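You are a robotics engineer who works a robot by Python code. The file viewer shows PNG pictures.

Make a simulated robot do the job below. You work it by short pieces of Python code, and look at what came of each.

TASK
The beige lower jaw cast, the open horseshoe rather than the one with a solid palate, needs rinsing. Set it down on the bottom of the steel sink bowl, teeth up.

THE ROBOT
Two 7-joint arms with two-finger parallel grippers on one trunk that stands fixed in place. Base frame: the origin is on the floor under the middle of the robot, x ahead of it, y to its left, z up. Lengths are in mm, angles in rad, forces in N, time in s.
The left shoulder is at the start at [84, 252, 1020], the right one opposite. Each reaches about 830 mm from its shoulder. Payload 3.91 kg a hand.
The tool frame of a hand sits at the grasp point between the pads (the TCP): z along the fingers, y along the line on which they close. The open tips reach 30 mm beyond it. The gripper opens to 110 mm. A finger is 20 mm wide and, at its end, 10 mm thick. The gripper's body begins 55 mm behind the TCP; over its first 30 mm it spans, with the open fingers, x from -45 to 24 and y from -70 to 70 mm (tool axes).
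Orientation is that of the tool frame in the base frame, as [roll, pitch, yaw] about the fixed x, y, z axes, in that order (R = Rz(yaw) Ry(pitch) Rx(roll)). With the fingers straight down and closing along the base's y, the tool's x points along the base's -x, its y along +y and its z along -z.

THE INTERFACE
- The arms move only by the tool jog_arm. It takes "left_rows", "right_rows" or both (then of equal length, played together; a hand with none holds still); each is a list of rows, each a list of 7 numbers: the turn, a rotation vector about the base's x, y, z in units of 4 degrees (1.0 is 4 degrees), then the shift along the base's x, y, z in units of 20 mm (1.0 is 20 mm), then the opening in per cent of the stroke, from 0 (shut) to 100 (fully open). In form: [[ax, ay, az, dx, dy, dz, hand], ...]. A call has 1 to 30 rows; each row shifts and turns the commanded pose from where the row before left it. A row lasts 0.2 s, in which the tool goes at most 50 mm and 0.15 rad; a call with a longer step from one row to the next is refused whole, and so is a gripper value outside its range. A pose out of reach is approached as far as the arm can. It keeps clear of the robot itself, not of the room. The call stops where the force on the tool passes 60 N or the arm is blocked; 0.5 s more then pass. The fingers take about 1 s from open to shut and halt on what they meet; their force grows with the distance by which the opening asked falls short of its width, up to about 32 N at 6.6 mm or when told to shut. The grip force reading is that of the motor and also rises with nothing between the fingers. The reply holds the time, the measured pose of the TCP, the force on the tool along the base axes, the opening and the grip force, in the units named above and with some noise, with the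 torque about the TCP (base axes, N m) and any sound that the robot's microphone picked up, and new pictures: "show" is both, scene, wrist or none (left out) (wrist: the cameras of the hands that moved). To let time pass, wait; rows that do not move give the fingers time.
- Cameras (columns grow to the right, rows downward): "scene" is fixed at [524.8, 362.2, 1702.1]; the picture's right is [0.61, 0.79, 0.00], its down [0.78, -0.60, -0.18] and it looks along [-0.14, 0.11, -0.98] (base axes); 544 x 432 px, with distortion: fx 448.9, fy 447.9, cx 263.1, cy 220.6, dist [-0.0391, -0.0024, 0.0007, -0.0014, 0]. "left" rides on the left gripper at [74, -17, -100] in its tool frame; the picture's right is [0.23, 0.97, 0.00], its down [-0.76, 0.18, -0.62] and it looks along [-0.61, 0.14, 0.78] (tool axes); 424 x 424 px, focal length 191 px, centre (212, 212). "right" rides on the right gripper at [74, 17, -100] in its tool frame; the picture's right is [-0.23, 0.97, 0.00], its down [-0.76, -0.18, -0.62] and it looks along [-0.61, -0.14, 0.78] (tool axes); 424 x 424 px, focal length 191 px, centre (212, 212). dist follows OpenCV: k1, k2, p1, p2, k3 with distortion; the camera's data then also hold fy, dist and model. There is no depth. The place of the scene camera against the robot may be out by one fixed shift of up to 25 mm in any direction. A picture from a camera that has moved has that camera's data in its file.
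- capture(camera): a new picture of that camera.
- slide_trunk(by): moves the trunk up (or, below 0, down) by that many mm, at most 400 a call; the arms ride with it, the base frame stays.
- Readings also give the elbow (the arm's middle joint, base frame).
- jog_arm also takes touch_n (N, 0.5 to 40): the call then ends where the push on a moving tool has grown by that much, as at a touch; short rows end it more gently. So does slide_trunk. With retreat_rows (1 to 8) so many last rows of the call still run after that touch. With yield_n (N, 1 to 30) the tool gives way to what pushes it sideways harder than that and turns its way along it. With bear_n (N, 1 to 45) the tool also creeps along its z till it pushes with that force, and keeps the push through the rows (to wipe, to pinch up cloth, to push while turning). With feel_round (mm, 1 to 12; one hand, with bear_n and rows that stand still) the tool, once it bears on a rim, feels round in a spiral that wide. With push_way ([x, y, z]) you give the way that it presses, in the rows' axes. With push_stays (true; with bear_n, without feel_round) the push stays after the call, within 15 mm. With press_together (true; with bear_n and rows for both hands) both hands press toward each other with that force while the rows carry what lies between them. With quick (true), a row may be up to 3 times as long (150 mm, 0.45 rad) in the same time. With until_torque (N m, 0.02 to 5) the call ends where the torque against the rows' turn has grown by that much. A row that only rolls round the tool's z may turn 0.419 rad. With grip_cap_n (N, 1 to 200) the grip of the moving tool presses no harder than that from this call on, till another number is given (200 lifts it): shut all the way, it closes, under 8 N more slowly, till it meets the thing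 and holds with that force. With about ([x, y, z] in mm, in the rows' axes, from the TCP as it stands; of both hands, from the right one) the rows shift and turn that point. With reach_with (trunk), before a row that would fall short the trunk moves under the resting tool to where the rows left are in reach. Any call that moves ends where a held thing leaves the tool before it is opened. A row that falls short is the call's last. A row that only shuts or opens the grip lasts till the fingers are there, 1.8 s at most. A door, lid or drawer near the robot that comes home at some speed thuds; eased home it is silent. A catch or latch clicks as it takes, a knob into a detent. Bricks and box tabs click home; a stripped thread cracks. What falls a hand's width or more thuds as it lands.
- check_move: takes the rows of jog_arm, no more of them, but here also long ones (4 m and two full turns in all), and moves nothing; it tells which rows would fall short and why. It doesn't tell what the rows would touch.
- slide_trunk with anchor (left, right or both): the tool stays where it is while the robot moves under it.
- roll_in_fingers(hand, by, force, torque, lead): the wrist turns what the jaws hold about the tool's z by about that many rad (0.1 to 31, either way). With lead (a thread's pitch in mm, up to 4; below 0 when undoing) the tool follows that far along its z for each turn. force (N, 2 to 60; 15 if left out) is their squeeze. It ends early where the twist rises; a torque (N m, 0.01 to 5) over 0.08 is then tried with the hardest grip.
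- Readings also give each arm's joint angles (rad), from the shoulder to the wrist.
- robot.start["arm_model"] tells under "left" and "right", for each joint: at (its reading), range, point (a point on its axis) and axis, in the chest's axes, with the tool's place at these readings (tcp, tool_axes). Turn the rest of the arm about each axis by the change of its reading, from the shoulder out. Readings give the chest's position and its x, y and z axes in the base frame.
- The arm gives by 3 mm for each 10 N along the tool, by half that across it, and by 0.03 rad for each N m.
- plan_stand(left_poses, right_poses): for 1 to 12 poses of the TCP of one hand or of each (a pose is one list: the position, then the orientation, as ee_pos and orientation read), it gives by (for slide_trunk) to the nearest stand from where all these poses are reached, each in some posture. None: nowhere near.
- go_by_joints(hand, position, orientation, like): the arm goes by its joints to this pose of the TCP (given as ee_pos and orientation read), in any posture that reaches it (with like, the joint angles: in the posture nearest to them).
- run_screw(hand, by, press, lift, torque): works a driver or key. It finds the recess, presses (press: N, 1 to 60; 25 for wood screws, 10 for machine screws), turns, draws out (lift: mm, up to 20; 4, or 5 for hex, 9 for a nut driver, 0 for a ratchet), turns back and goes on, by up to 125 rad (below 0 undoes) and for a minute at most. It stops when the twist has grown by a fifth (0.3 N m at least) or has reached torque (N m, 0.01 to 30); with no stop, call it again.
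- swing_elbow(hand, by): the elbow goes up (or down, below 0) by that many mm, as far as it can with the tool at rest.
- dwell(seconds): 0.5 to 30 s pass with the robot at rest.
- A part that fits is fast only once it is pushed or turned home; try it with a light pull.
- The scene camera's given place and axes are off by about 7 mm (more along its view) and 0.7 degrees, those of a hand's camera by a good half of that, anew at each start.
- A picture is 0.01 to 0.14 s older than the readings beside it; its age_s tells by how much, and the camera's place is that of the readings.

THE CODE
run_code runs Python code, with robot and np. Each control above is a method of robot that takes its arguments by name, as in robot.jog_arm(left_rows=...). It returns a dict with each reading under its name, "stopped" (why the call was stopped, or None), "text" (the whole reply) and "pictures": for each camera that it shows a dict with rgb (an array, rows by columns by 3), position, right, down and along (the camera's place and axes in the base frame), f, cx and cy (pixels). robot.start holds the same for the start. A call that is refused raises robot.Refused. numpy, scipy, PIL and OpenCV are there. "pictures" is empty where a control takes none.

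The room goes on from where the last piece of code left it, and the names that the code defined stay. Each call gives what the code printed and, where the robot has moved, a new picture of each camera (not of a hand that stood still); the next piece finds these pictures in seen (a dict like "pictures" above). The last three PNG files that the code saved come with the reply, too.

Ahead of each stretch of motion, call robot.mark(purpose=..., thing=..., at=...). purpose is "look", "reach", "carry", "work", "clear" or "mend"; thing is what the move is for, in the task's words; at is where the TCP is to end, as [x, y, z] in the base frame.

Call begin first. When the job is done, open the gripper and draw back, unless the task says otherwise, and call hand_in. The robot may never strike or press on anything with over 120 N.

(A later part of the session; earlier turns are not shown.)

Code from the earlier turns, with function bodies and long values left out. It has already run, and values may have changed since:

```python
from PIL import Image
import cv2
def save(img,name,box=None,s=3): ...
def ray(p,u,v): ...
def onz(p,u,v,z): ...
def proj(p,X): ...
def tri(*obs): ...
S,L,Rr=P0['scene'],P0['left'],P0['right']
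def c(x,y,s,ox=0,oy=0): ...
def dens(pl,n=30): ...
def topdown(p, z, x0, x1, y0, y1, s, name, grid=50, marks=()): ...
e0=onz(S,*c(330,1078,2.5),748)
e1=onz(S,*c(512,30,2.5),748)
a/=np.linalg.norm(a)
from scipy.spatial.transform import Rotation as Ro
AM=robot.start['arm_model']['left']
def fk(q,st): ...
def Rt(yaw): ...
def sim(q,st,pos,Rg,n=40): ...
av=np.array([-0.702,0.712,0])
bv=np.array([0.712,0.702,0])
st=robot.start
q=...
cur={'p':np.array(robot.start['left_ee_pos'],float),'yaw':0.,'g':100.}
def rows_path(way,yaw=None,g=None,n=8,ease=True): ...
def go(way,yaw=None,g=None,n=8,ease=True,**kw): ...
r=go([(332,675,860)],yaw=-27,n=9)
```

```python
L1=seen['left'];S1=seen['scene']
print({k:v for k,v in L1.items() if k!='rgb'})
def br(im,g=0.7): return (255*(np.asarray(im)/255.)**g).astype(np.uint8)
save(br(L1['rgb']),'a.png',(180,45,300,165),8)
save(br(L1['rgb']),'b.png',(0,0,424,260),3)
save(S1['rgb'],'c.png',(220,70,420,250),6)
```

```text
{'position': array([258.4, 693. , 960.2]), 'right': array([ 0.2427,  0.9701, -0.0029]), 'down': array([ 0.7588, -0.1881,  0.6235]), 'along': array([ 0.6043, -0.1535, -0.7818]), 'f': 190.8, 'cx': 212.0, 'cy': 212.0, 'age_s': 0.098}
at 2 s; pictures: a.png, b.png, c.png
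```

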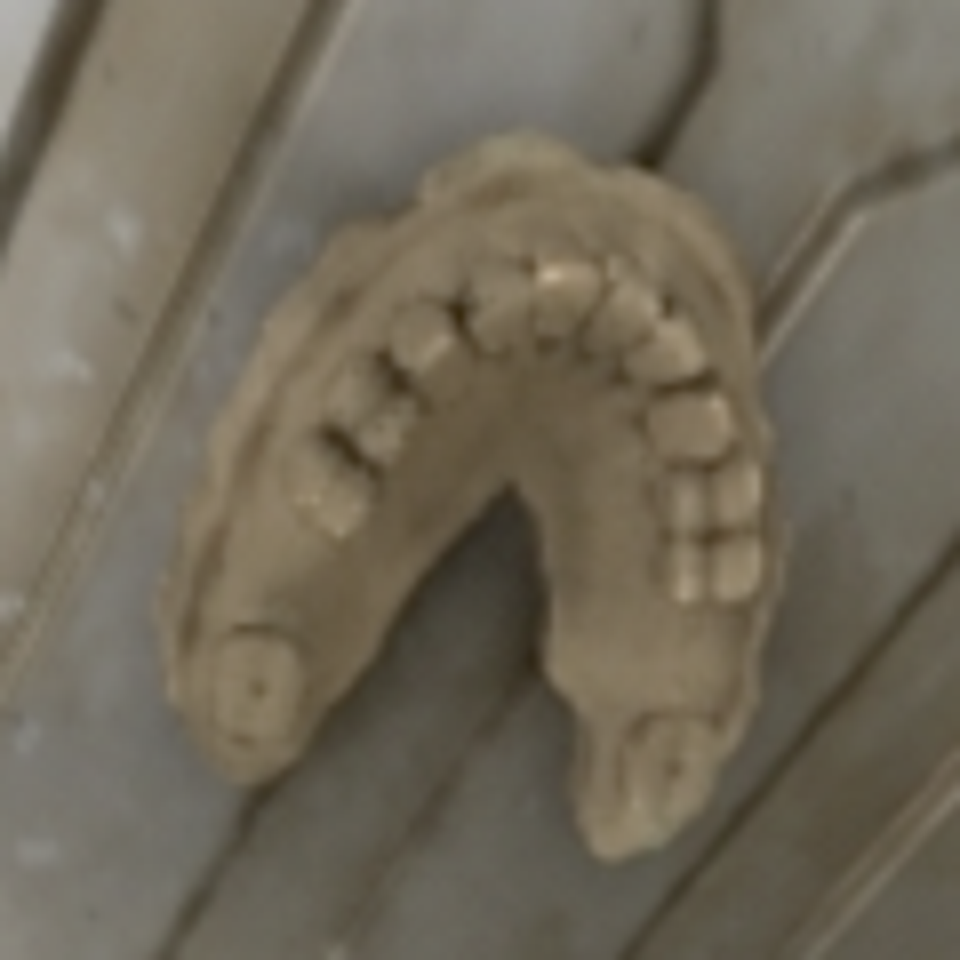

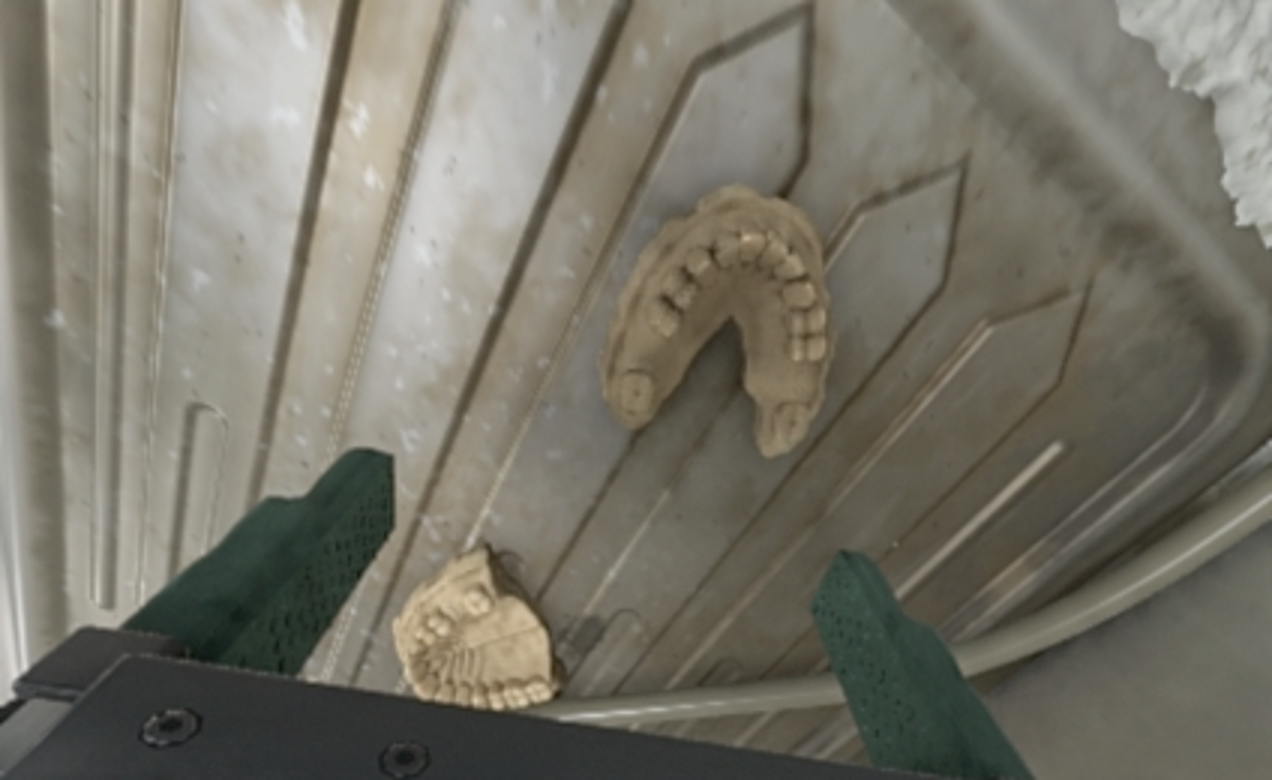

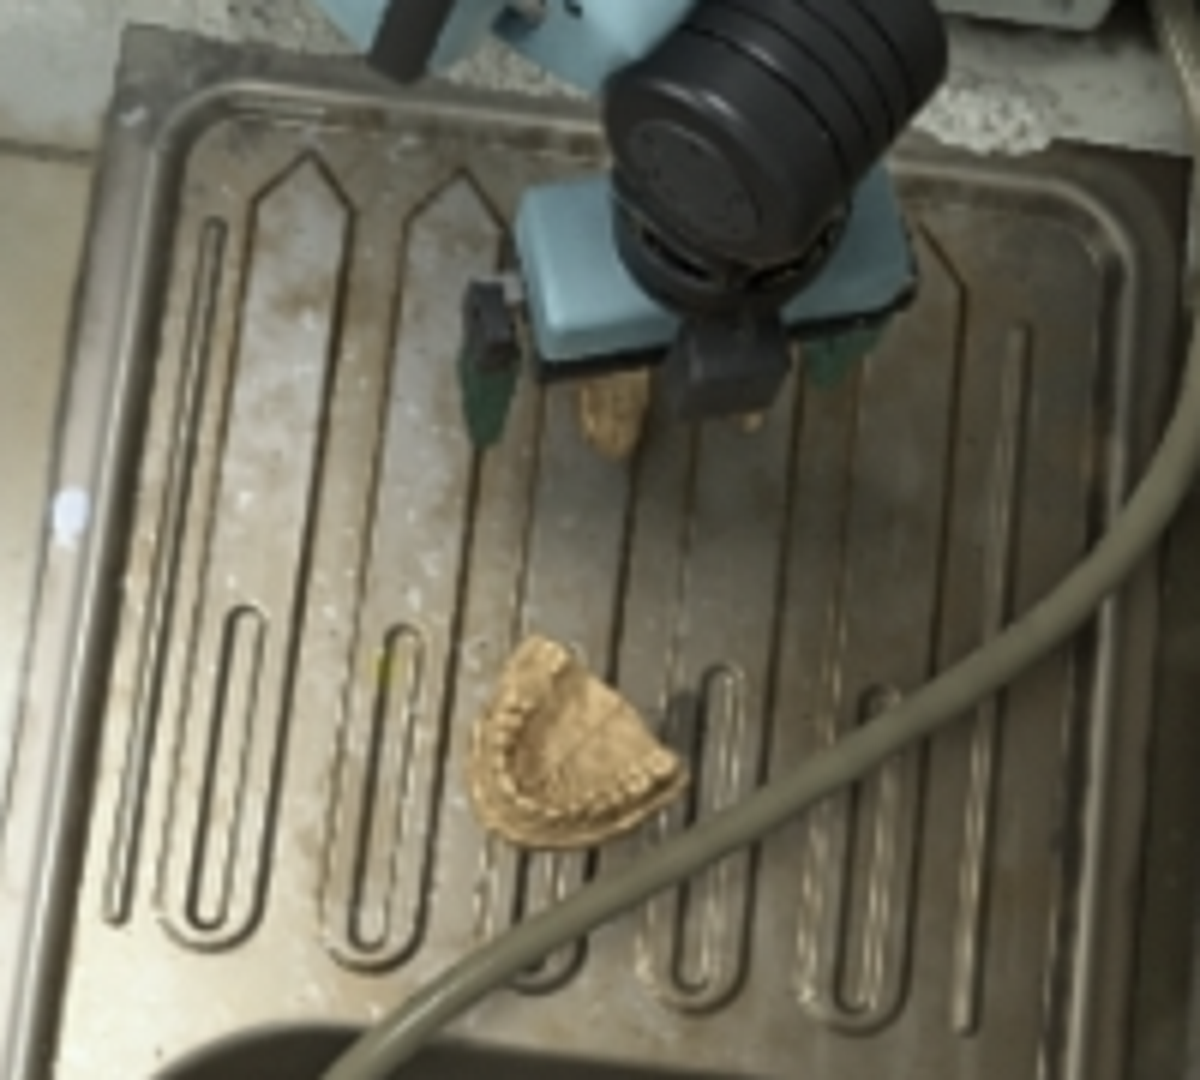

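```python
from scipy.optimize import least_squares
def Rof(o): return Ro.from_euler('xyz',o).as_matrix()
views={'S':(S,'s',np.eye(3)),'L':(L,'l',Rof(robot.start['left_orientation'])),'R':(Rr,'r',Rof(robot.start['right_orientation'])),'L1':(L1,'l',Rof(r['left_orientation']))}
r1=r
s8=lambda x,y:c(x,y,8,270,90); l7=lambda x,y:c(x,y,7,264,90); m8=lambda x,y:c(x,y,8,180,45); m3=lambda x,y:c(x,y,3)
F={'molarA':{'S':s8(425,378),'L':l7(902,378),'L1':m8(258,686)},
'molarB':{'S':s8(600,337),'L':l7(997,517),'L1':m8(676,767)},
'tip3':{'S':s8(420,88),'L1':m3(808,5)},'tip4':{'S':s8(622,115),'L1':m3(967,160)},'tip5':{'S':s8(824,142),'L1':m3(1090,283)},
'c3l':{'S':s8(350,155),'L1':m3(695,66)},'c4r':{'S':s8(682,205),'L1':m3(945,283)},'c5l':{'S':s8(757,212),'L1':m3(985,322)},'c5r':{'S':s8(885,222),'L1':m3(1062,378)},
'g2':{'S':s8(138,677),'L':l7(356,300),'L1':m3(207,403)},'g4':{'S':s8(562,730),'L':l7(458,686),'L1':m3(632,611)},
'drain':{'S':c(451,479,4.5,200,220),'L':c(463,511,2.5),'R':c(866,327,2.5)},
'tile':{'S':c(392,708,2.5),'L':c(163,211,2.5)},
'tile2':{'S':c(517,722,2.5),'L':c(312,374,2.5),'R':c(853,125,2.5)}}
def adj(name,x):
    p,k,Rw=views[name];i={'s':0,'l':6,'r':12}[k];q=dict(p)
    dR=Ro.from_rotvec(Rw@x[i+3:i+6]).as_matrix();q['position']=p['position']+Rw@x[i:i+3]
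    for a_ in('right','down','along'): q[a_]=dR@p[a_]
    return q
T1=np.array(r1['left_ee_pos']);R1=Rof(r1['left_orientation'])
known=[('L1',T1+R1@[0,-55,30],c(327,409,2.5),1.5),('L1',T1+R1@[0,55,30],c(687,486,2.5),1.5),('S',T1+R1@[0,-59,30],c(485,446,6,220,70),1.),('S',T1+R1@[0,59,30],c(828,388,6,220,70),1.)]
for n,X,uv,s in known: print(n,proj(views[n][0],X).round(1),np.round(uv,1))
def BA():
    names=list(F)
    x0=np.r_[np.zeros(18),np.concatenate([tri(*[(views[v][0],*uv) for v,uv in F[n].items()])[0] for n in names])]
    sig=np.r_[[12]*3,[0.009]*3,[2.5]*3,[0.005]*3,[2.5]*3,[0.005]*3]
    def res(x):
        V={n:adj(n,x) for n in views};o=[x[:18]/sig]
        for j,n in enumerate(names):
            for v,uv in F[n].items(): o.append((proj(V[v],x[18+3*j:21+3*j])-uv)/0.6)
        for n,X,uv,s in known:o.append((proj(V[n],X)-uv)/s)
        return np.concatenate(o)
    so=least_squares(res,x0,loss='soft_l1',x_scale='jac');x=so.x
    sd=np.sqrt(np.diag(np.linalg.inv(so.jac.T@so.jac)))
    print(so.cost,x[:18].round(3))
    for j,n in enumerate(names): print(n,x[18+3*j:21+3*j].round(1),sd[18+3*j:21+3*j].round(1))
    return x,{n:adj(n,x) for n in views}
xb,V=BA()
q=dict(V['L1']);q['rgb']=br(q['rgb'])
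topdown(q,745,240,380,650,790,7,'a.png',20)
topdown(V['S'],745,240,380,650,790,7,'b.png',20)
```

```text
L1 [139.9 168.2] [130.3 163.1]
L1 [276.7 195.9] [274.3 193.9]
S [297.1 136.5] [300.3 143.8]
S [353.  126.7] [357.5 134.2]
118.69847558764535 [-8.560e+00 -2.630e-01  8.449e+00  1.000e-03  1.000e-03  6.000e-03
 -2.833e+00  1.560e+00  1.892e+00 -2.000e-02  1.000e-03 -7.000e-03
  5.152e+00  4.640e-01 -7.570e-01 -1.000e-03  2.000e-03 -1.000e-03]
molarA [311.7 683.8 774.8] [1.5 1.4 3.2]
molarB [332.1 729.5 776.1] [1.7 1.4 3.6]
tip3 [241.3 742.2 762.9] [1.8 2.6 8.4]
tip4 [280.1 785.2 755.3] [1.5 2.9 6.4]
tip5 [320.7 827.8 751.9] [1.8 2.7 4.8]
c3l [244.8 715.1 759.7] [1.6 1.7 6.5]
c4r [310.4 784.3 749.7] [1.7 2.3 5.2]
c5l [325.2 798.6 749.4] [1.9 2.5 5.2]
c5r [349.7 826.7 750. ] [1.9 2.3 4.3]
g2 [307.7 542.7 783.9] [24.9  2.  31.1]
g4 [410.6 657.8 748.4] [1.8 1.6 2.9]
drain [614.1 396.7 609.7] [3.6 2.7 6. ]
tile [347.7 208.3 749.6] [2.4 3.9 6.5]
tile2 [422.  281.7 748.9] [2.3 2.2 4. ]
at 2 s; pictures: a.png, b.png
```

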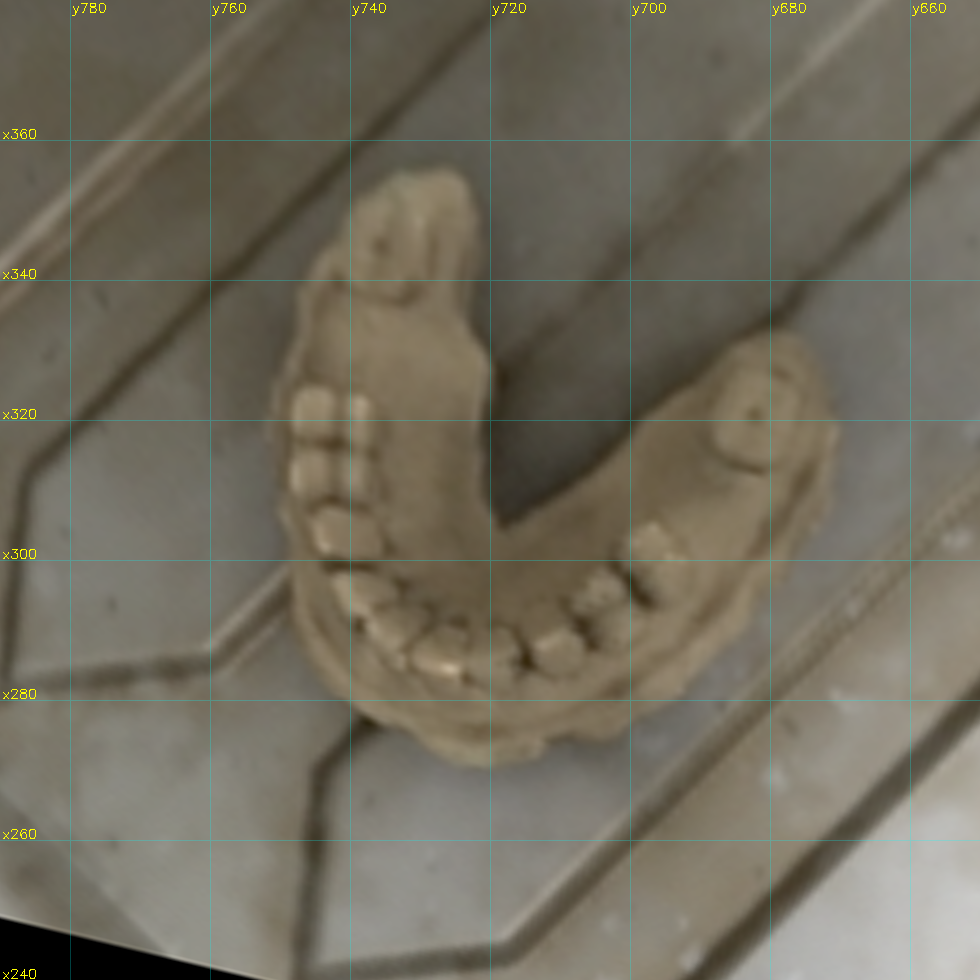

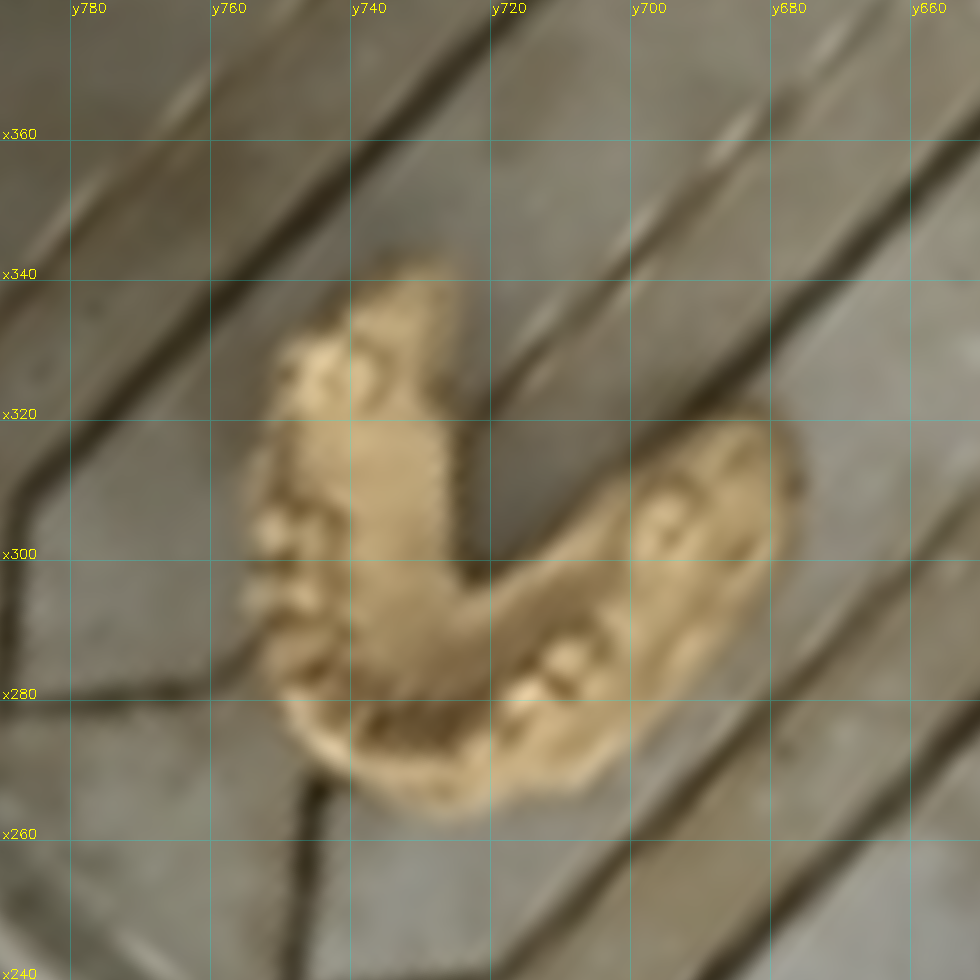

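```python
F.pop('g2')
F['g1']={'S':c(245,607,6,220,70),'L':l7(288,42),'L1':m3(207,403)}
F['g2']={'S':s8(138,677),'L':l7(356,300)}
def BA(flat=('tip3','tip4','tip5','c3l','c4r','c5l','c5r'),fing=True):
    names=list(F)
    x0=np.r_[np.zeros(18),np.concatenate([tri(*[(views[v][0],*uv) for v,uv in F[n].items()])[0] for n in names]),0]
    sig=np.r_[[12]*3,[0.009]*3,[2.5]*3,[0.006]*3,[2.5]*3,[0.006]*3]
    def res(x):
        V={n:adj(n,x) for n in views};o=[x[:18]/sig,[x[-1]/2]]
        for j,n in enumerate(names):
            for v,uv in F[n].items(): o.append((proj(V[v],x[18+3*j:21+3*j])-uv)/0.6)
        for i,(n,X,uv,s) in enumerate(known):
            if fing or n=='S': o.append((proj(V[n],X+R1[:,1]*x[-1]*(1 if i%2 else -1))-uv)/s)
        z=np.array([x[20+3*names.index(n)] for n in flat]);o.append((z-z.mean())/0.7)
        return np.concatenate(o)
    so=least_squares(res,x0,loss='soft_l1',f_scale=2,x_scale='jac');x=so.x
    sd=np.sqrt(np.diag(np.linalg.inv(so.jac.T@so.jac)));V={n:adj(n,x) for n in views}
    print(so.cost,x[:18].round(3).tolist(),x[-1])
    for j,n in enumerate(names): print(n,x[18+3*j:21+3*j].round(1),sd[18+3*j:21+3*j].round(1),[round(float(np.linalg.norm(proj(V[v],x[18+3*j:21+3*j])-uv)),1) for v,uv in F[n].items()])
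    return x,V
BA(fing=False)
xb,V=BA()
q=dict(V['L1']);q['rgb']=br(q['rgb'])
topdown(q,752,240,380,650,790,7,'a.png',20)
topdown(V['S'],752,240,380,650,790,7,'b.png',20)
```

```text
18.04001064591132 [-5.641, -5.324, 18.935, 0.002, 0.002, 0.007, 0.712, 1.249, -1.452, -0.015, -0.001, -0.0, 4.912, -1.782, -0.419, 0.003, 0.003, 0.001] 1.6189233374213479
molarA [309.7 683.5 773.2] [1.6 1.6 3. ] [0.4, 0.7, 0.3]
molarB [331.1 730.3 774.2] [1.6 1.6 3.2] [0.2, 0.2, 0.2]
tip3 [236.5 746.6 749.6] [1.8 1.8 3.5] [0.5, 0.1]
tip4 [278.  788.9 749.6] [1.7 2.  3.5] [0.4, 0.1]
tip5 [319.6 830.6 749.6] [1.7 2.2 3.5] [0.3, 0.1]
c3l [240.4 717.  749.6] [1.8 1.7 3.5] [0.6, 0.1]
c4r [308.4 785.5 749.5] [1.7 1.9 3.5] [0.6, 0.2]
c5l [323.4 799.6 749.4] [1.7 2.  3.5] [0.5, 0.2]
c5r [348.6 828.1 749.5] [1.7 2.1 3.5] [0.2, 0.1]
g4 [410.2 656.5 748. ] [1.6 1.5 3. ] [0.4, 0.4, 0.2]
drain [616.4 392.7 606.4] [3.1 2.2 5.9] [0.6, 0.6, 0.9]
tile [345.8 199.9 743.9] [2.3 3.1 5.2] [0.4, 0.2]
tile2 [421.6 277.  747.7] [2.2 2.  4.1] [0.8, 0.8, 0.8]
g1 [282.9 530.6 746. ] [1.8 1.8 2.7] [0.3, 0.1, 0.1]
g2 [325.3 572.2 746.9] [1.8 2.3 4.5] [0.1, 0.1]
19.7705151116216 [-6.192, -5.518, 18.008, 0.002, 0.001, 0.007, -0.421, 2.321, -1.616, -0.013, -0.002, -0.0, 4.129, -1.417, -0.592, 0.002, 0.002, 0.001] 2.614768422497402
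molarA [311.2 683.6 773.7] [1.2 1.  2.4] [0.4, 0.7, 0.3]
molarB [332.5 730.4 774.6] [1.2 1.  2.6] [0.2, 0.3, 0.2]
tip3 [238.1 746.6 750.2] [1.3 1.2 3.1] [0.6, 0.1]
tip4 [279.5 788.8 750.2] [1.2 1.5 3.1] [0.4, 0.2]
tip5 [321.  830.3 750.2] [1.3 1.7 3. ] [0.3, 0.1]
c3l [242.  717.  750.2] [1.3 1.1 3.1] [0.6, 0.1]
c4r [309.8 785.3 750. ] [1.2 1.4 3. ] [0.6, 0.2]
c5l [324.8 799.4 750. ] [1.3 1.5 3. ] [0.5, 0.2]
c5r [349.9 827.8 750.1] [1.4 1.6 3. ] [0.2, 0.1]
g4 [411.5 656.6 748.6] [1.3 1.1 2.3] [0.4, 0.3, 0.2]
drain [617.4 393.2 607.7] [3.  2.1 5.4] [0.6, 0.6, 0.9]
tile [347.2 200.8 744.9] [1.9 2.9 4.6] [0.5, 0.2]
tile2 [422.8 277.7 748.3] [1.8 1.8 3.4] [0.8, 0.7, 0.7]
g1 [284.4 530.9 746.7] [1.3 1.4 1.9] [0.3, 0.1, 0.1]
g2 [326.7 572.4 747.7] [1.4 2.  4. ] [0.1, 0.1]
at 2 s; pictures: a.png, b.png
```

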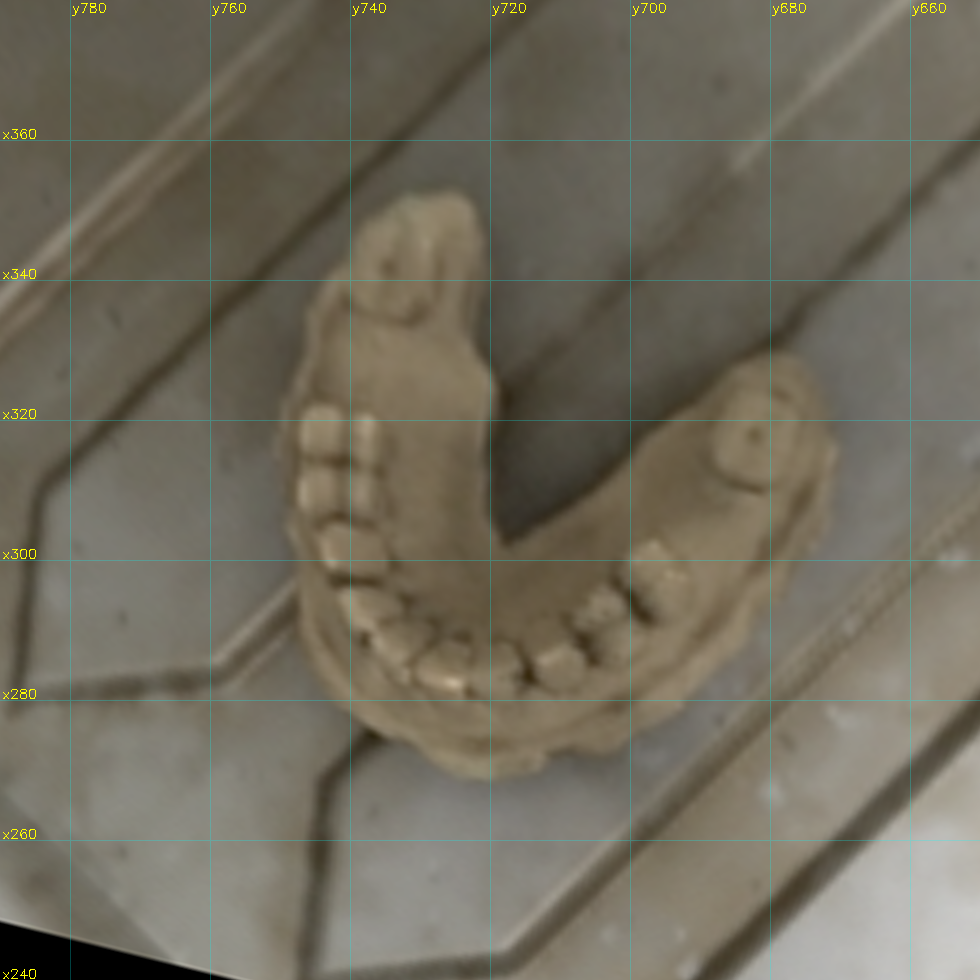

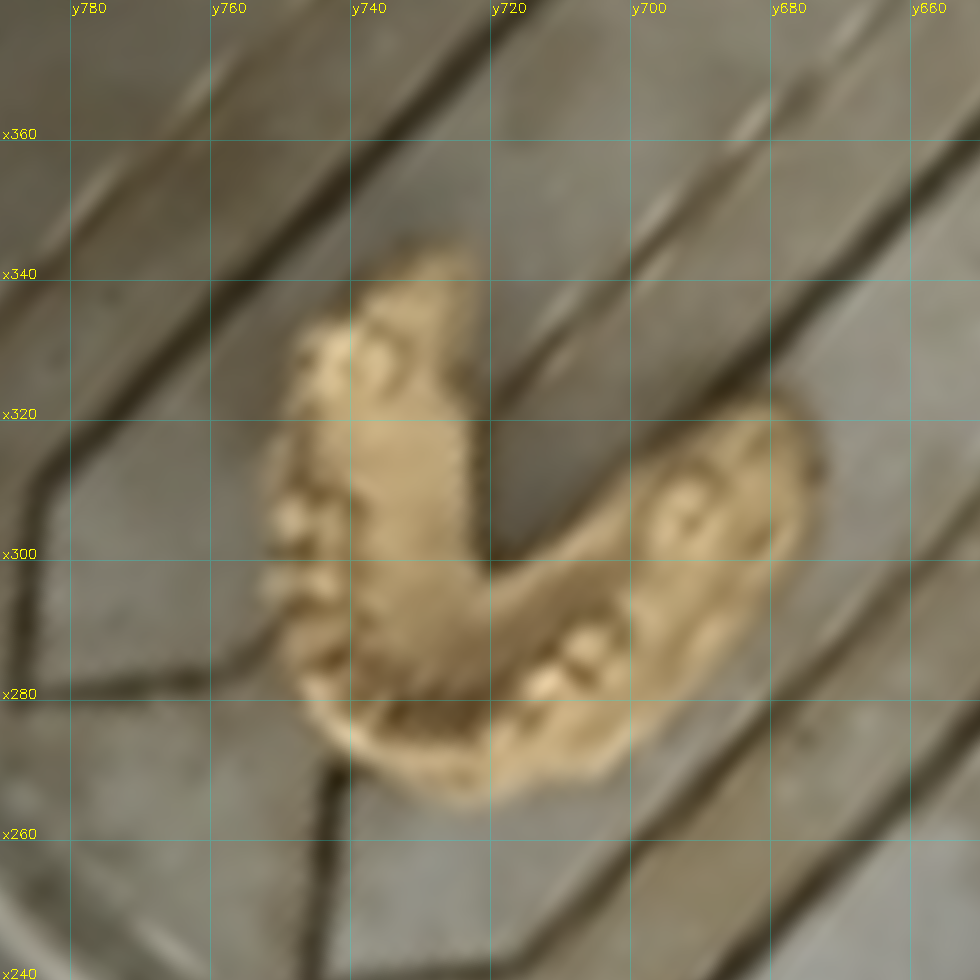

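```python
robot.mark(purpose='reach',thing='beige lower jaw cast',at=[316,710,783])
r=go([(319,704,833),(316,710,800)],yaw=-22,g=92,n=6)
r2=r
```

```text
time: 4.0
left_ee_pos: [315.8, 706.4, 809.4]
left_orientation: [3.125, 0.001, 2.756]
left_wrist_force: [-0.4, 0.7, -0.1]
left_torque: [0.02, -0.02, 0.01]
left_opening: 102.0
left_grip_force: 0.1
left_joint angles: [1.361, 1.854, -1.105, 1.482, 1.808, -1.262, -0.74]
left_elbow: [50.0, 576.4, 1079.1]
right_ee_pos: [469.5, 55.1, 1045.5]
right_orientation: [3.136, -0.002, 3.14]
right_wrist_force: [-0.2, 0.3, 0.0]
right_torque: [-0.03, 0.03, -0.01]
right_opening: 109.9
right_grip_force: 0.1
right_joint angles: [2.487, -0.009, -1.302, 1.333, -1.314, 1.892, -1.714]
right_elbow: [397.5, -224.0, 1130.4]
left joints allow a turn about the tool's z of: [2.269, -3.665]
the left forearm leant on something, up to 50 N
trunk travel left (down, up): [-280.0, 234.0]
chest position: [68.8, -5.9, 1032.4]
chest axes: [[0.8225, 0.0037, -0.5687], [0.0, 1.0, 0.0064], [0.5688, -0.0053, 0.8225]]
hardest press of base, trunk or arm so far: 57 N
at 4 s; hardest press of base, trunk or arm so far: 57 N; pictures: scene, right, left
```

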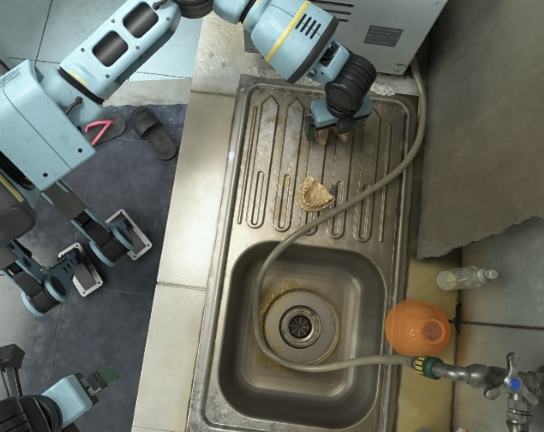

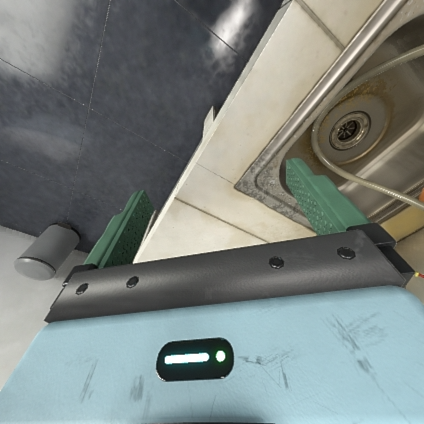

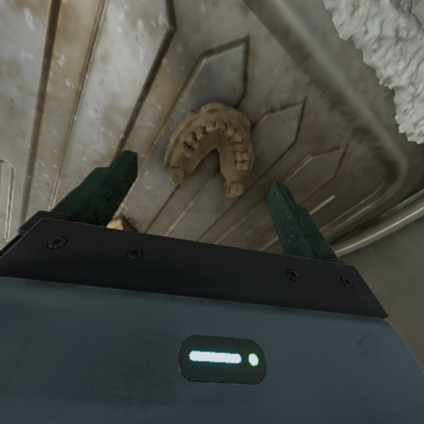

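```python
S2=seen['scene'];L2=seen['left']
robot.mark(purpose='mend',thing='left forearm off the appliance',at=[316,710,800])
r=robot.swing_elbow(hand='left',by=85);print(r['text'])
```

```text
time: 5.8
left_ee_pos: [315.8, 708.4, 799.3]
left_orientation: [3.139, -0.002, 2.752]
left_wrist_force: [0.5, 0.2, -0.1]
left_torque: [0.02, 0.01, 0.0]
left_opening: 102.0
left_grip_force: 0.1
left_joint angles: [0.613, 2.054, -0.805, 1.485, 2.264, -0.939, -0.92]
left_elbow: [104.6, 555.1, 1155.1]
right_ee_pos: [467.3, 61.2, 1045.8]
right_orientation: [3.141, 0.0, 3.142]
right_wrist_force: [-0.7, 0.3, -0.7]
right_torque: [0.0, -0.03, 0.03]
right_opening: 109.9
right_grip_force: 0.1
right_joint angles: [2.491, -0.01, -1.3, 1.332, -1.314, 1.894, -1.716]
right_elbow: [400.8, -221.0, 1132.4]
the left forearm leant on something, up to 40 N
trunk travel left (down, up): [-280.0, 234.0]
chest position: [65.9, 0.5, 1030.6]
chest axes: [[0.8226, 0.0001, -0.5687], [0.0, 1.0, 0.0002], [0.5687, -0.0001, 0.8226]]
hardest press of base, trunk or arm so far: 57 N
at 6 s; hardest press of base, trunk or arm so far: 57 N; pictures: scene, right, left
```

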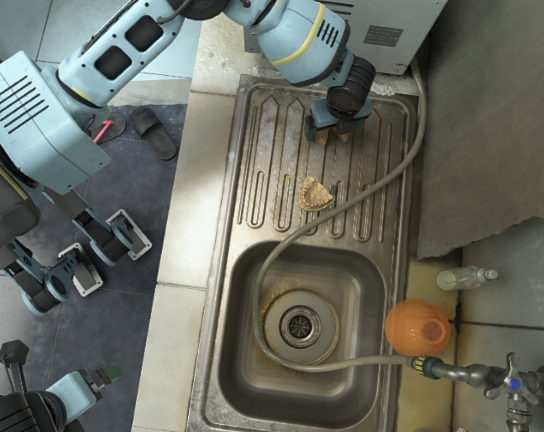

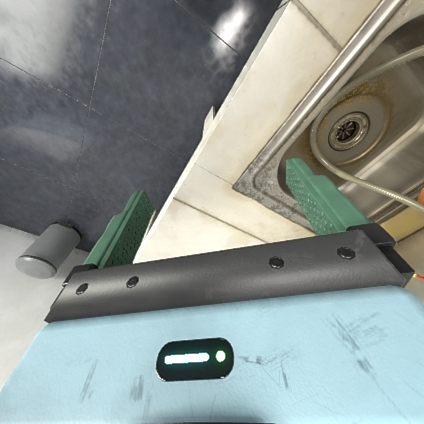

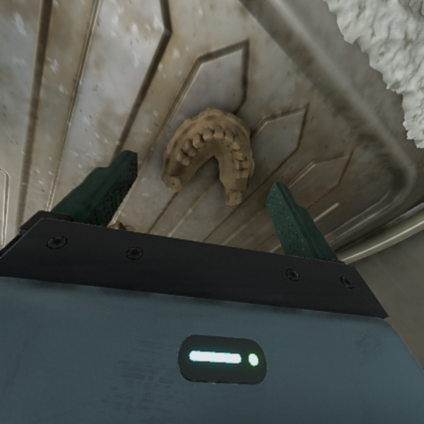

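```python
r3=r;S3=seen['scene'];L3=seen['left']
Image.fromarray(np.vstack([cv2.resize(x['rgb'][0:130,180:460],None,fx=3.2,fy=3.2,interpolation=cv2.INTER_CUBIC) for x in (S,S2,S3)])).save('a.png')
g=lambda x:cv2.cvtColor(x['rgb'][0:60,378:440].astype(np.uint8),cv2.COLOR_RGB2GRAY).astype(np.float32)
print('appliance shift px',cv2.phaseCorrelate(g(S),g(S3)))
save(br(L3['rgb']),'b.png',(150,95,270,215),8)
save(br(L3['rgb']),'c.png',(0,0,424,260),3)
for rr in (r1,r2,r3):
    p,R,P,A=fk(rr['left_joint angles'],rr);print([(round(x@av),round(x@bv),round(x[2])) for x in P[3:6]])
```

```text
appliance shift px ((0.22727083541153092, -0.07351039514827207), 0.9497573673725128)
[(383, 434, 1087), (357, 533, 1079), (249, 710, 1049)]
[(373, 437, 1083), (361, 537, 1061), (280, 719, 1000)]
[(325, 464, 1155), (325, 557, 1112), (284, 721, 989)]
at 6 s; hardest press of base, trunk or arm so far: 57 N; pictures: a.png, b.png, c.png
```

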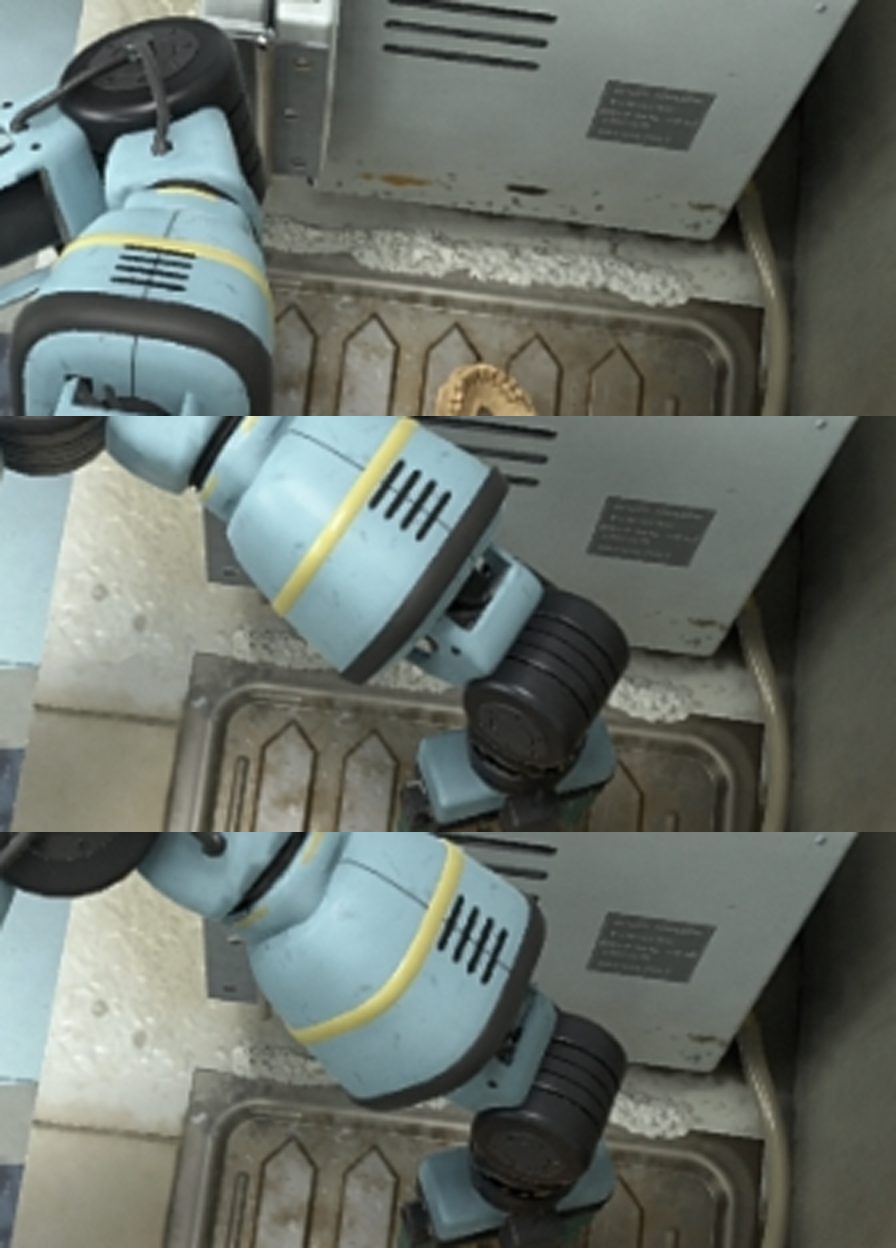

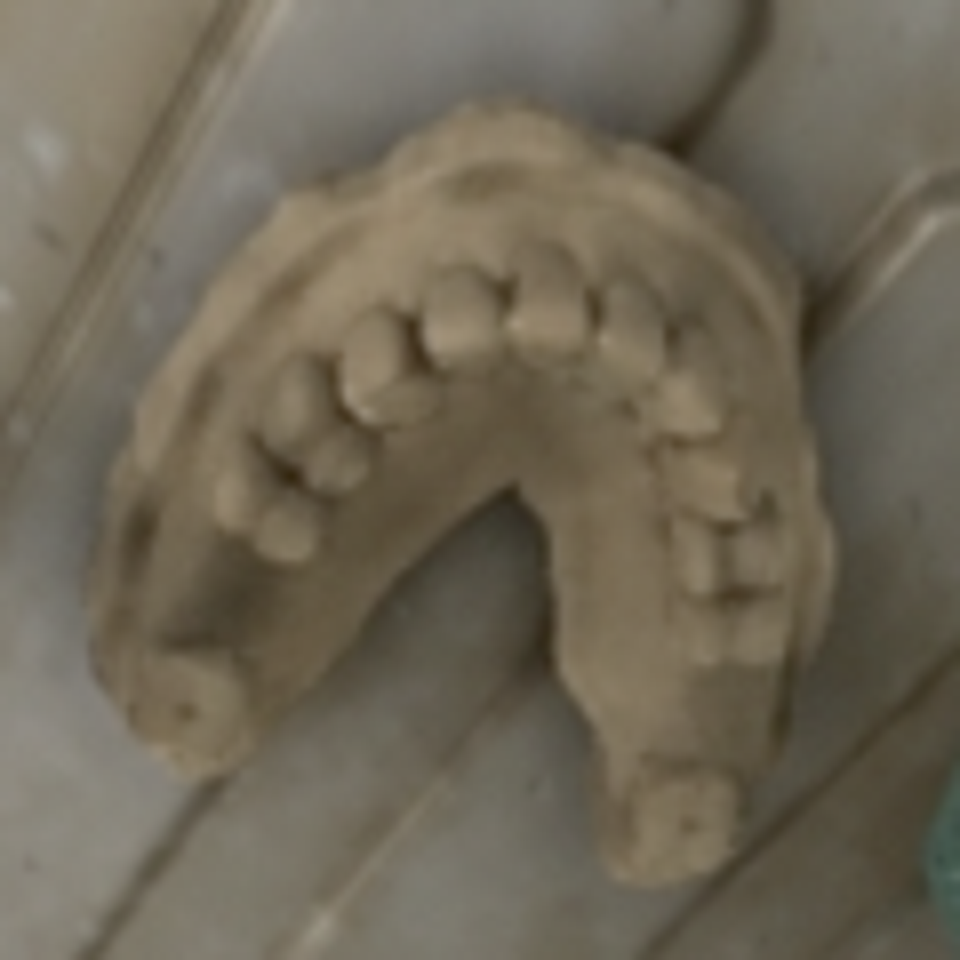

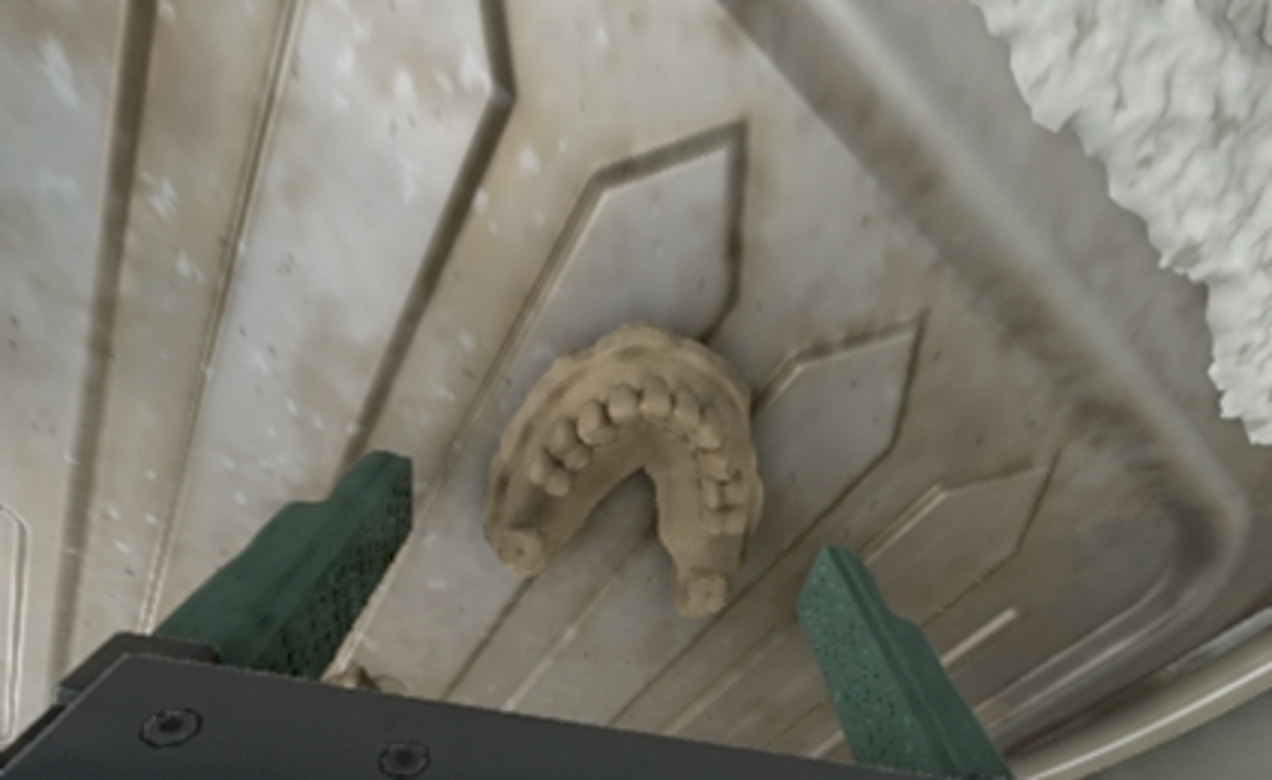

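```python
views['L3']=(L3,'l',Rof(r3['left_orientation']))
n8=lambda x,y:c(x,y,8,150,95)
F['molarA']['L3']=n8(186,711);F['molarB']['L3']=n8(689,825)
for k,uv in {'tip3':(744,123),'tip4':(925,316),'tip5':(1059,456),'c3l':(594,177),'c4r':(895,447),'c5l':(940,485),'c5r':(1019,548)}.items():F[k]['L3']=m3(*uv)
F['notch']={'L1':m8(512,485),'L3':n8(514,487),'S':s8(486,296)}
xb,V=BA()
q=dict(V['L3']);q['rgb']=br(q['rgb'])
T3=np.array(r3['left_ee_pos']);R3=Rof(r3['left_orientation'])
topdown(q,754,240,380,640,780,7,'a.png',20,marks=[T3+R3@[x,y,0] for x in(-8,0,8) for y in(-51,-38,0,38,51)])
def tool(yaw,tilt): return Rt(yaw)@Ro.from_euler('y',tilt,degrees=True).as_matrix()
for tilt in (0,5,8):
    Rg=tool(-22,tilt);pos=np.array([316,709,753])-Rg[:,2]*30
    qq=sim(r3['left_joint angles'],r3,pos,Rg);p,R,P,A=fk(qq,r3);print(tilt,pos.round(1),[(round(x@av),round(x@bv),round(x[2])) for x in P[3:6]])
for z in(760,790,820): print(z,[round(onz(V['S'],*c(*u,2.5),z)@av) for u in [(700,148),(1005,187)]])
```

```text
26.63020865008459 [-6.131, -6.195, 17.62, 0.002, -0.0, 0.006, -0.666, 2.998, -1.127, -0.008, -0.004, -0.001, 3.583, -1.651, -0.551, 0.003, 0.001, 0.002] 2.4386586988477896
molarA [312.2 682.9 772.2] [1.  0.8 1.9] [0.4, 1.1, 0.1, 0.3]
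molarB [333.4 729.8 772.6] [1.1 0.8 1.9] [0.2, 0.5, 0.5, 0.2]
tip3 [238.2 747.1 745.9] [1.1 1.  2.2] [0.5, 0.6, 0.5]
tip4 [280.  789.1 746. ] [1.1 1.1 2.2] [0.4, 0.6, 0.3]
tip5 [321.8 831.3 746. ] [1.2 1.3 2.2] [0.5, 0.4, 0.2]
c3l [241.9 716.1 746.2] [1.  0.9 2.2] [0.7, 0.7, 0.6]
c4r [311.1 785.6 746.1] [1.2 1.1 2.2] [0.5, 0.6, 0.5]
c5l [325.6 800.  745.8] [1.2 1.1 2.2] [0.4, 0.3, 0.5]
c5r [351.  828.2 745.9] [1.3 1.3 2.1] [0.1, 0.6, 0.6]
g4 [412.5 655.8 747.2] [1.2 1.  2.1] [0.3, 0.2, 0.0]
drain [618.2 391.7 608.6] [2.9 1.7 5.2] [0.6, 0.6, 0.9]
tile [348.2 200.  745.8] [1.5 2.6 4.5] [0.5, 0.2]
tile2 [423.8 276.7 748.9] [1.6 1.5 3.3] [0.7, 0.6, 0.7]
g1 [285.2 529.5 746.3] [1.1 1.  1.8] [0.1, 0.1, 0.0]
g2 [327.5 571.5 746.1] [1.2 1.9 3.9] [0.1, 0.0]
notch [301.3 716.7 757.8] [1.2 0.8 2.5] [0.1, 0.1, 0.2]
0 [316. 709. 783.] [(325, 470, 1144), (325, 562, 1100), (283, 723, 973)]
5 [318.4 708.  782.9] [(313, 479, 1146), (310, 572, 1100), (265, 730, 972)]
8 [319.9 707.4 782.7] [(305, 485, 1146), (301, 578, 1100), (255, 735, 971)]
760 [450, 451]
790 [432, 434]
820 [415, 416]
at 6 s; hardest press of base, trunk or arm so far: 57 N; pictures: a.png
```

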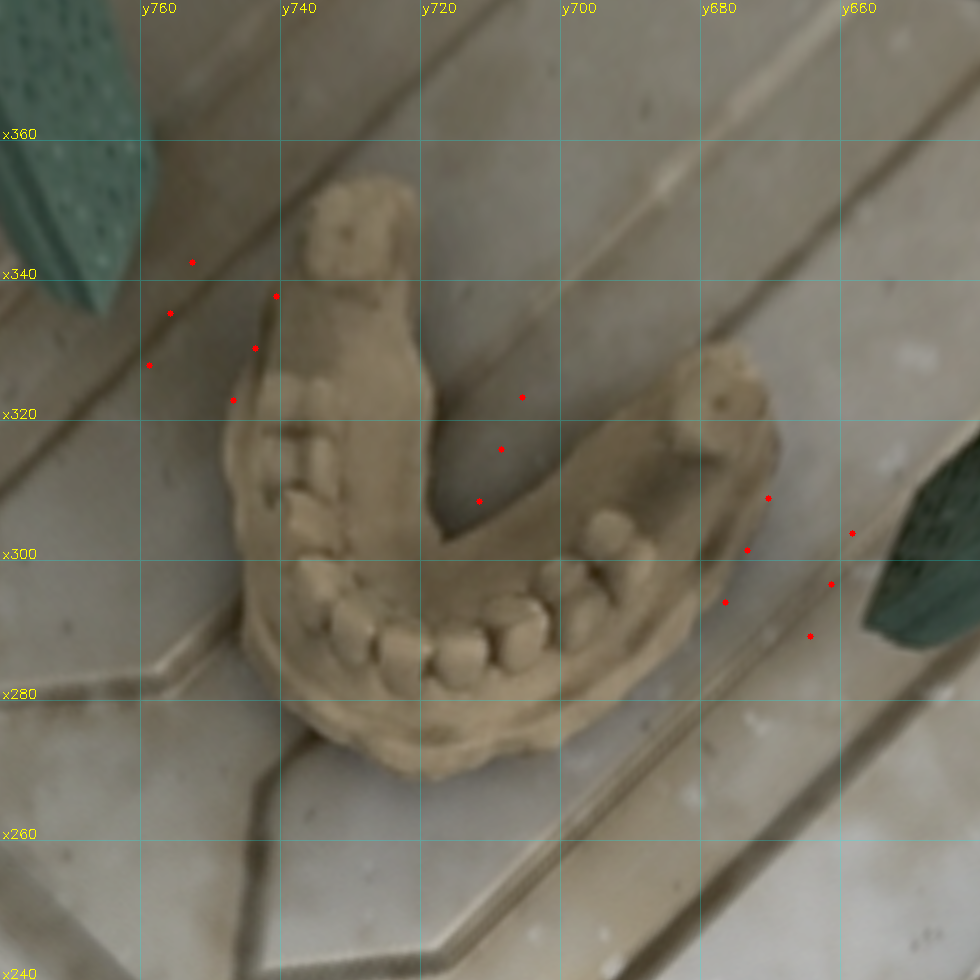

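```python
robot.mark(purpose='reach',thing='beige lower jaw cast',at=[319,707.5,780])
rv=Ro.from_matrix(tool(-22,6)@tool(-22,0).T).as_rotvec(degrees=True)/4
d=np.array([3,-1,-19.3])/20
rows=[[*map(float,rv*a_),*map(float,d*b_),92] for a_,b_ in zip((.35,.35,.2,.1),(.25,.25,.25,.25))]
r=robot.jog_arm(left_rows=rows,touch_n=5);print(r['text'])
if not r['stopped'] and 'leant' not in r['text']:
    r=robot.jog_arm(left_rows=[[0,0,0,0,0,0,0]],grip_cap_n=14);print(r['text'])
```

```text
time: 6.9
left_ee_pos: [316.7, 708.0, 781.0]
left_orientation: [-3.141, -0.106, 2.76]
left_wrist_force: [1.0, -0.4, 0.2]
left_torque: [0.01, 0.01, 0.01]
left_opening: 102.0
left_grip_force: 0.1
left_joint angles: [0.466, 2.025, -0.686, 1.459, 2.173, -0.974, -0.824]
left_elbow: [124.8, 559.8, 1144.9]
right_ee_pos: [467.3, 61.4, 1045.6]
right_orientation: [3.141, 0.0, 3.142]
right_wrist_force: [0.7, 1.1, -0.8]
right_torque: [0.03, 0.01, 0.0]
right_opening: 109.9
right_grip_force: 0.1
right_joint angles: [2.491, -0.01, -1.3, 1.332, -1.314, 1.894, -1.716]
right_elbow: [398.3, -223.3, 1130.1]
left joints allow a turn about the tool's z of: [2.269, -4.189]
trunk travel left (down, up): [-280.0, 234.0]
chest position: [65.9, 0.8, 1030.6]
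chest axes: [[0.8226, -0.0001, -0.5686], [0.0, 1.0, -0.0001], [0.5686, 0.0001, 0.8226]]
hardest press of base, trunk or arm so far: 57 N
time: 8.8
left_ee_pos: [317.1, 707.5, 781.1]
left_orientation: [-3.141, -0.106, 2.76]
left_wrist_force: [-0.9, 0.6, 0.0]
left_mean force: [0.05, 0.24, 0.0]
left_torque: [0.02, -0.01, -0.01]
left_opening: 76.7
left_grip_force: 12.8
left_joint angles: [0.466, 2.025, -0.682, 1.459, 2.173, -0.976, -0.82]
left_elbow: [125.8, 558.0, 1141.9]
right_ee_pos: [467.3, 61.4, 1045.6]
right_orientation: [3.141, 0.0, 3.142]
right_wrist_force: [1.2, -0.9, -0.8]
right_mean force: [0.11, 0.13, -0.15]
right_torque: [-0.02, -0.04, 0.0]
right_opening: 109.9
right_grip_force: 0.0
right_joint angles: [2.491, -0.01, -1.3, 1.332, -1.314, 1.894, -1.716]
right_elbow: [398.3, -223.3, 1130.1]
left joints allow a turn about the tool's z of: [2.269, -4.189]
trunk travel left (down, up): [-280.0, 234.0]
chest position: [65.9, 0.7, 1030.6]
chest axes: [[0.8226, 0.0, -0.5686], [0.0, 1.0, 0.0], [0.5686, 0.0, 0.8226]]
hardest press of base, trunk or arm so far: 57 N
at 9 s; hardest press of base, trunk or arm so far: 57 N; pictures: scene, left
```

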